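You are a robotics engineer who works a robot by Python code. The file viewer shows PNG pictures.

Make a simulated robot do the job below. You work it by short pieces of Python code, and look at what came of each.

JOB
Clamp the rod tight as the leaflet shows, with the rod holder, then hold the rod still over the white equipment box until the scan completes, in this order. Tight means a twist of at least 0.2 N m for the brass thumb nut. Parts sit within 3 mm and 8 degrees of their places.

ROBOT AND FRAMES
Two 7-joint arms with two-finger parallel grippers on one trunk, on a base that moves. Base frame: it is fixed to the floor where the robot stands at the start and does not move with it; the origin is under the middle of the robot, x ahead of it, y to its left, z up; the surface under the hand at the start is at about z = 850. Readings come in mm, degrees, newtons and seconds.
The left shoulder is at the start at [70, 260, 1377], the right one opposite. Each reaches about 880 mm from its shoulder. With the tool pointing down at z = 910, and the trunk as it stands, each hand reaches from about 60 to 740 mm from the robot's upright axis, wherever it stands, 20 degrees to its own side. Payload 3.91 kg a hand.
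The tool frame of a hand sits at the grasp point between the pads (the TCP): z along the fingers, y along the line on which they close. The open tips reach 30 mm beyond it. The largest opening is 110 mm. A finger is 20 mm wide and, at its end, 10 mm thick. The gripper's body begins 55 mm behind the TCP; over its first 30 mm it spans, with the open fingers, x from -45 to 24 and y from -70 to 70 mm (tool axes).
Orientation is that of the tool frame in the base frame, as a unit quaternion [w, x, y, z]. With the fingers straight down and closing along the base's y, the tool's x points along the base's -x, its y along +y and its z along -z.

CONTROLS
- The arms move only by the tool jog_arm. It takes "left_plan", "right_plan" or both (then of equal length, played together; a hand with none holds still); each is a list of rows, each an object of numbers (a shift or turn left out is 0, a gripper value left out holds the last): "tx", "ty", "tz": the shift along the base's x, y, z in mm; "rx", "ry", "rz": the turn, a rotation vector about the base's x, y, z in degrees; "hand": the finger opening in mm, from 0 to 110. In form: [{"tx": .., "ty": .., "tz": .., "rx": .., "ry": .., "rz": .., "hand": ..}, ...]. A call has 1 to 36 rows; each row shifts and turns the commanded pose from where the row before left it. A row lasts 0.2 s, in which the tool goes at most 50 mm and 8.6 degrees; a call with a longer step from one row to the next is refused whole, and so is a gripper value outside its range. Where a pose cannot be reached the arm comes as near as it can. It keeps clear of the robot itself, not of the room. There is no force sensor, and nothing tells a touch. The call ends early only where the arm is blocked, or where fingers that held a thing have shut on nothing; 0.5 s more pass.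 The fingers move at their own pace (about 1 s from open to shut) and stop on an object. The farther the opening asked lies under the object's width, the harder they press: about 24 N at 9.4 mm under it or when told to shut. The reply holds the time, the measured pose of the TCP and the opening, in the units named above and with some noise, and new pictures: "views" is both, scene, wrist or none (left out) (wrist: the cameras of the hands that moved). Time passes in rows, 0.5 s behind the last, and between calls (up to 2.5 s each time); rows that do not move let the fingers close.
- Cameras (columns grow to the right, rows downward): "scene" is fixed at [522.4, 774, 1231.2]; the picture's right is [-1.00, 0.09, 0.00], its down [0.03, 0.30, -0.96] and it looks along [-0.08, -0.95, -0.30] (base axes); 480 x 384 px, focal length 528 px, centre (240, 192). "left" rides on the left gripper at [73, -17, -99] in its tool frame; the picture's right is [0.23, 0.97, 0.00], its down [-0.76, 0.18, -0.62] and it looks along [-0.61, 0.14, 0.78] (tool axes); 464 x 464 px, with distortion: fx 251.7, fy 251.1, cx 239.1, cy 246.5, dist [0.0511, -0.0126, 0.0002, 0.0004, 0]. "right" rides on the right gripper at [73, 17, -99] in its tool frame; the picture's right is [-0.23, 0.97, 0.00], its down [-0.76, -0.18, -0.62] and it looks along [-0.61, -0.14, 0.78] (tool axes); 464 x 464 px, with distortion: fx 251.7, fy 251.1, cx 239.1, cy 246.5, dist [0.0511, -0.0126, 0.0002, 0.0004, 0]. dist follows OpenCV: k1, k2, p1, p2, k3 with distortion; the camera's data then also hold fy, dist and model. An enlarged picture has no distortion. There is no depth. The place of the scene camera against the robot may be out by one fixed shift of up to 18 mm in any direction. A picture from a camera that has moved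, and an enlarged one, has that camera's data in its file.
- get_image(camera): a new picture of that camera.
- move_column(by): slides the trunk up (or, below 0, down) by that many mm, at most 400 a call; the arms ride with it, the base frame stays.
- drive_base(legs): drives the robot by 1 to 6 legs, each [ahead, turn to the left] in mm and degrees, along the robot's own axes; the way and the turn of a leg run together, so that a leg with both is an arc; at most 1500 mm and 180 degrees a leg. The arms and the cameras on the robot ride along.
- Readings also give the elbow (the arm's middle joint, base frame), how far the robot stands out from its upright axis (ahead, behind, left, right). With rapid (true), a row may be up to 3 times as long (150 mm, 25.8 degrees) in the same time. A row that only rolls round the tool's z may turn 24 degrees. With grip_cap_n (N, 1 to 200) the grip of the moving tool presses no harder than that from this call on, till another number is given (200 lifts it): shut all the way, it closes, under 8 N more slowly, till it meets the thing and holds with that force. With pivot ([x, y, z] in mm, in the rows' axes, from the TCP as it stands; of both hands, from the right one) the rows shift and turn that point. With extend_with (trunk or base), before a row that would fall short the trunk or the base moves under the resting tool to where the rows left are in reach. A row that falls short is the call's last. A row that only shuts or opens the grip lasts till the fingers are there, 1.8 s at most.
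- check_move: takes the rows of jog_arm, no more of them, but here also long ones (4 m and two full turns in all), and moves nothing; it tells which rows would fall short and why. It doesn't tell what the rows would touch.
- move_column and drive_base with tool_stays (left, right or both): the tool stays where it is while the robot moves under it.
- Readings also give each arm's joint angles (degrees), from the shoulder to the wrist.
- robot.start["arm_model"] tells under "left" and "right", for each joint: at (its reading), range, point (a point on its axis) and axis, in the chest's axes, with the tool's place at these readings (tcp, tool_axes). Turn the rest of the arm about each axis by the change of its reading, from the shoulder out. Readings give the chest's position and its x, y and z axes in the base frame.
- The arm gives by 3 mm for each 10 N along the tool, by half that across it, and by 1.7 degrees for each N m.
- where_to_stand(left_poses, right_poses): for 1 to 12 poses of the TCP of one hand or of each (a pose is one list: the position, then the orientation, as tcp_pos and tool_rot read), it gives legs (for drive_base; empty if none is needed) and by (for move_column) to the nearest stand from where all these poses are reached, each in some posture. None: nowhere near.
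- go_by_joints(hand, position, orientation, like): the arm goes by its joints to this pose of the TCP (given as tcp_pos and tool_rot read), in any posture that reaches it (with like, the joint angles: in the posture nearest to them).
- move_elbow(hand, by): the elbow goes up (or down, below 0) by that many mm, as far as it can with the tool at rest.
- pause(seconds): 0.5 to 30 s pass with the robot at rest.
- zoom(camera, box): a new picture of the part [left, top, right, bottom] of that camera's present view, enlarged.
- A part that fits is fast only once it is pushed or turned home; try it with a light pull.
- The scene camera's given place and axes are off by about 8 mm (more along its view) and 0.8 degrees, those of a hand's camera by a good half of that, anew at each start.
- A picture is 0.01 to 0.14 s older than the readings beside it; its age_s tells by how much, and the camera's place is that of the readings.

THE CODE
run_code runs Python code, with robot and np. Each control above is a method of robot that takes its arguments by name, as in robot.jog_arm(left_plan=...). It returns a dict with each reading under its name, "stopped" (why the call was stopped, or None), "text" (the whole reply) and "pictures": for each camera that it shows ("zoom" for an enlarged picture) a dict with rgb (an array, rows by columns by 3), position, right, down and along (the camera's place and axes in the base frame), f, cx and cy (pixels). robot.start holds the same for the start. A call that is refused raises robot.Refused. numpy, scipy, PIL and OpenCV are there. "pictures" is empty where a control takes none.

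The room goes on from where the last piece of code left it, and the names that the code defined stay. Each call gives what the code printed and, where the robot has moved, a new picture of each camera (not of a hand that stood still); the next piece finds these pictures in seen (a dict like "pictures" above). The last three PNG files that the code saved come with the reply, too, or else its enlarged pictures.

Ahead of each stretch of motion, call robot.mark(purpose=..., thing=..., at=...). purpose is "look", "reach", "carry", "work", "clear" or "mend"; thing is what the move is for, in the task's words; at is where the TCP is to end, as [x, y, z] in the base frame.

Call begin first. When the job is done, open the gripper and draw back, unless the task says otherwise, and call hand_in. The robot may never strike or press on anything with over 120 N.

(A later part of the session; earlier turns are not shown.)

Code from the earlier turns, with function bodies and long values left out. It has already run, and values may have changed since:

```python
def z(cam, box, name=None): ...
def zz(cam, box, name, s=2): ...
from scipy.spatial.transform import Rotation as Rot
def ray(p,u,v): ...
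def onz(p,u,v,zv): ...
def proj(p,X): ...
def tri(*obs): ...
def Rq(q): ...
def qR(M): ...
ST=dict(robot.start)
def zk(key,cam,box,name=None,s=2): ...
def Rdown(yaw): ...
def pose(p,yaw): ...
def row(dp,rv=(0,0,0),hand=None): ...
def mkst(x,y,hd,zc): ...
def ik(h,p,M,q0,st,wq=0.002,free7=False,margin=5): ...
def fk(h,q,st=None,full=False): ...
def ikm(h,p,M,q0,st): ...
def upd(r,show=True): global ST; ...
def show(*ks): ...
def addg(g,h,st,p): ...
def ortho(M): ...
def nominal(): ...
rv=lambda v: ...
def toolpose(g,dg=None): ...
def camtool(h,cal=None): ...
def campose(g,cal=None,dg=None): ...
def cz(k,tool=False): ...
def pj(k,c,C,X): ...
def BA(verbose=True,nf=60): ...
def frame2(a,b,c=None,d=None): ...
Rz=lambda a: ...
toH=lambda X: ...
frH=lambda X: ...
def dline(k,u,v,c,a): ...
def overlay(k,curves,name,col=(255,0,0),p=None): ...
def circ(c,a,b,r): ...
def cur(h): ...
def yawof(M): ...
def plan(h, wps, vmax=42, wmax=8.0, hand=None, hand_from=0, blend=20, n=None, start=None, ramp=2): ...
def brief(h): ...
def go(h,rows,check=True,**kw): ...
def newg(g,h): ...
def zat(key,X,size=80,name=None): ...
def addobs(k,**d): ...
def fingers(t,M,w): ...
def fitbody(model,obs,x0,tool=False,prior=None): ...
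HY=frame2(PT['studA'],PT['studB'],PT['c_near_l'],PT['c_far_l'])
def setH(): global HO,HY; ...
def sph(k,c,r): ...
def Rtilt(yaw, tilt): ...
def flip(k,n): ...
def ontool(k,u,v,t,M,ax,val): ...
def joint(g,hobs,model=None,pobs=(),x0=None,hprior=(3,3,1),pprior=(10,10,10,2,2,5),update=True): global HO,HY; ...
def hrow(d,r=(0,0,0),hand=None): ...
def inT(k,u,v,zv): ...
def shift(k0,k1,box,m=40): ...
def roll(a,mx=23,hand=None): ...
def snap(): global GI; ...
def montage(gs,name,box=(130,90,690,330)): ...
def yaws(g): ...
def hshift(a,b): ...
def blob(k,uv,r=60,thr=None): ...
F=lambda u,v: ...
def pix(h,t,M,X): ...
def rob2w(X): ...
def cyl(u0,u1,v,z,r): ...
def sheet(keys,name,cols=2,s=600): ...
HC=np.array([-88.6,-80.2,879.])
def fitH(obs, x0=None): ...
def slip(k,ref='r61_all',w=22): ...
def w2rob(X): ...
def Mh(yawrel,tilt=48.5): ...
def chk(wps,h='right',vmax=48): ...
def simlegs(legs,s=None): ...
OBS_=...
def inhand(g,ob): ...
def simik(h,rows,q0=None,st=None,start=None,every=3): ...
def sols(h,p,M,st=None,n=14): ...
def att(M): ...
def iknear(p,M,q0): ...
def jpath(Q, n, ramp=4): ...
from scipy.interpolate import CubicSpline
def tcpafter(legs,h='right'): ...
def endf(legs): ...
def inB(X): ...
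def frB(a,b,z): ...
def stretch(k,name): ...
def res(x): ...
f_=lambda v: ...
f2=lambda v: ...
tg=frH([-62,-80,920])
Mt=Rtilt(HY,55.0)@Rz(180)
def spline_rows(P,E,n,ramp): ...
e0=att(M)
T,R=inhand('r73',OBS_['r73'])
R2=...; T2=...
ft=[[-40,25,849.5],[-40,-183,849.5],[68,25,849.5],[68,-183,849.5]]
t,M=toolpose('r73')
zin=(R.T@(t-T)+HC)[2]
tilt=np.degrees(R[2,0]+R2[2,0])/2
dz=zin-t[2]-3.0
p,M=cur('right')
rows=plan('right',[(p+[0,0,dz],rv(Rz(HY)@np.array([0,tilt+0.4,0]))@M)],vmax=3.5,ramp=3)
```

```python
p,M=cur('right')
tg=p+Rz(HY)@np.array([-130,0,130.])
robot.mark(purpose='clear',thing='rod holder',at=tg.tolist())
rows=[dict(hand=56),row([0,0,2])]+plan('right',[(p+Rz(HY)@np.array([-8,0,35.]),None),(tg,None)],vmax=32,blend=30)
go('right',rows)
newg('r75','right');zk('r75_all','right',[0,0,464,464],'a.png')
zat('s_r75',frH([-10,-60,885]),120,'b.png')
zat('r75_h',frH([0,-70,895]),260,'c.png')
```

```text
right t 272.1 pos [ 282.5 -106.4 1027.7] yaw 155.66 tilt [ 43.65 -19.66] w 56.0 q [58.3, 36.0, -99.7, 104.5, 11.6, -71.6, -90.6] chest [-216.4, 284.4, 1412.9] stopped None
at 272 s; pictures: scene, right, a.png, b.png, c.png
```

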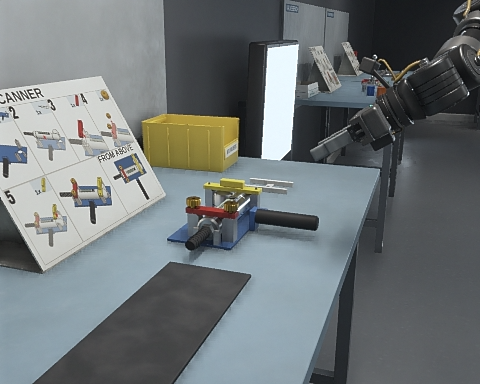

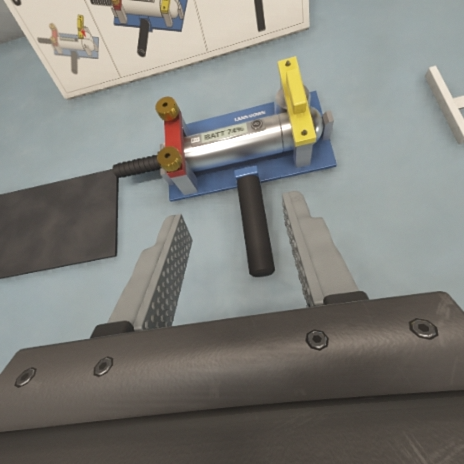

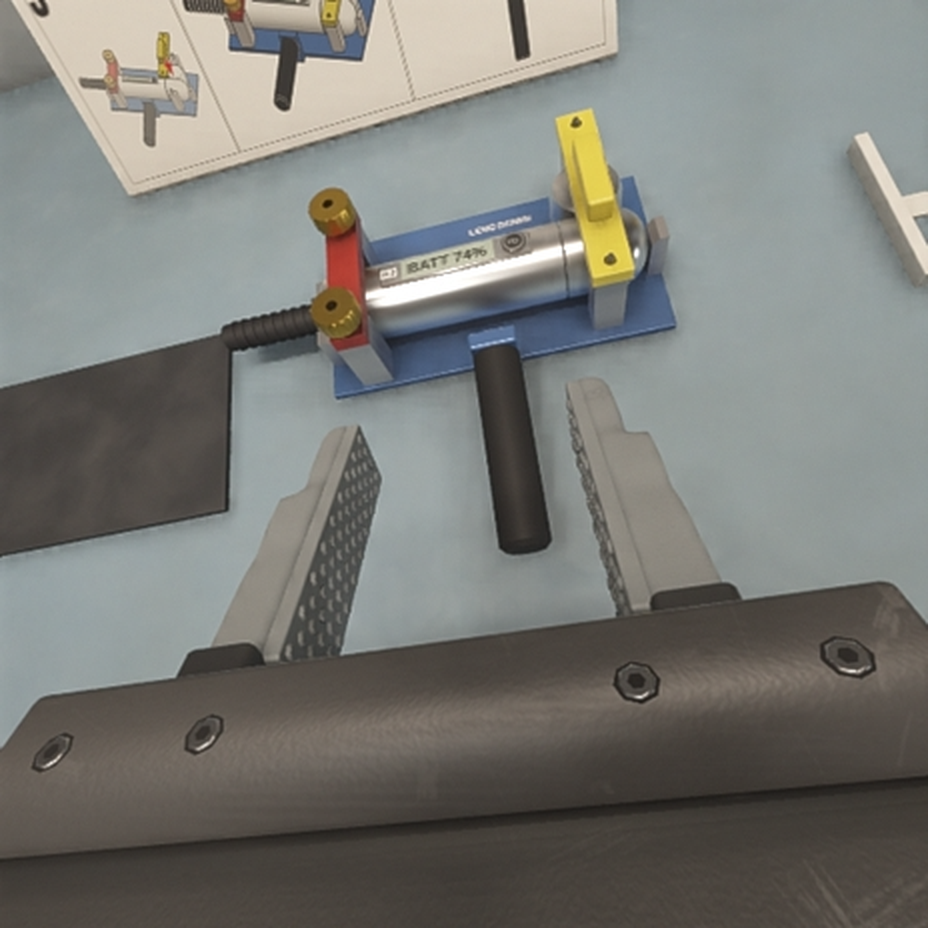

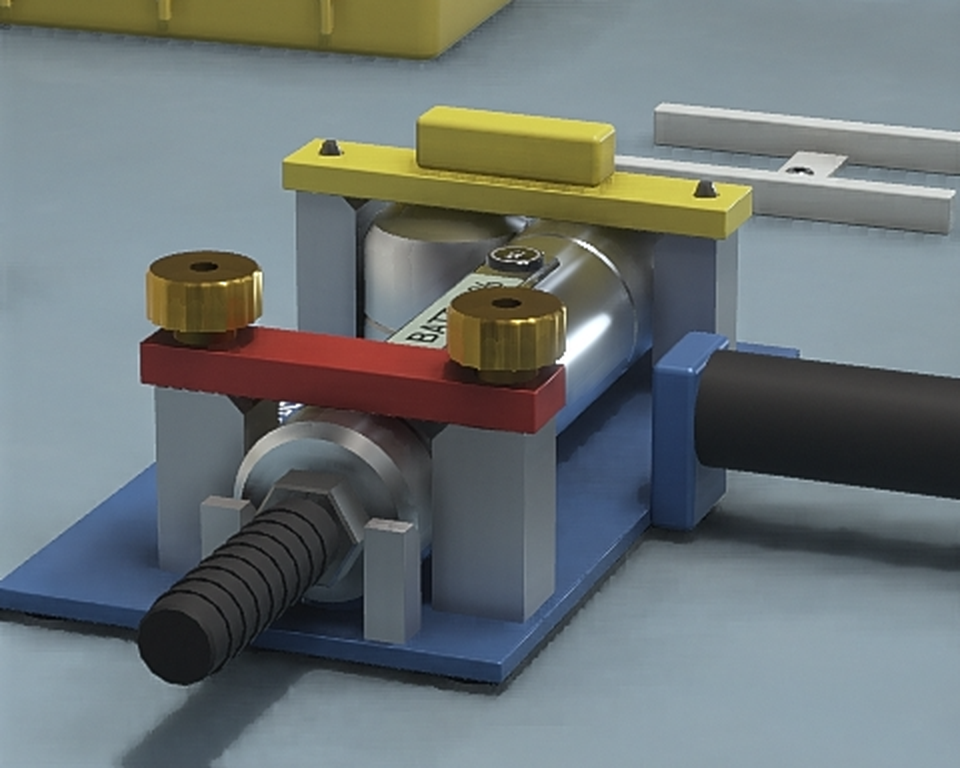

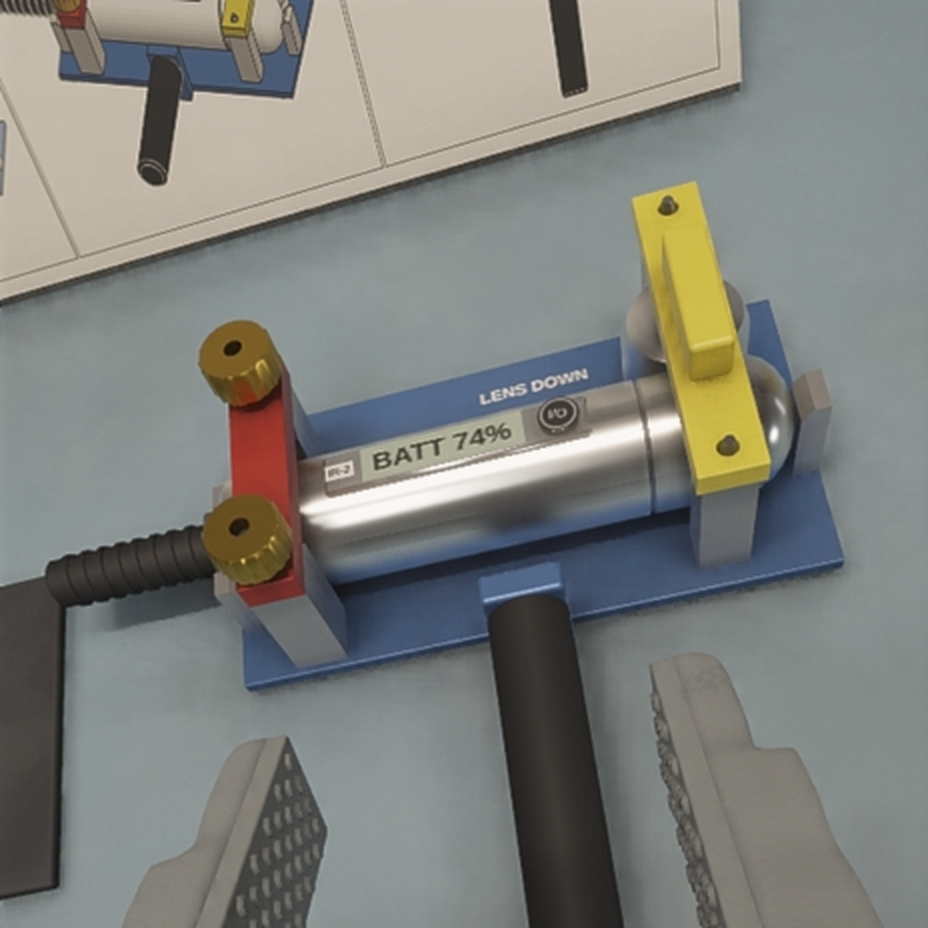

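Request:
hand_in()

```text
Handed in.
```

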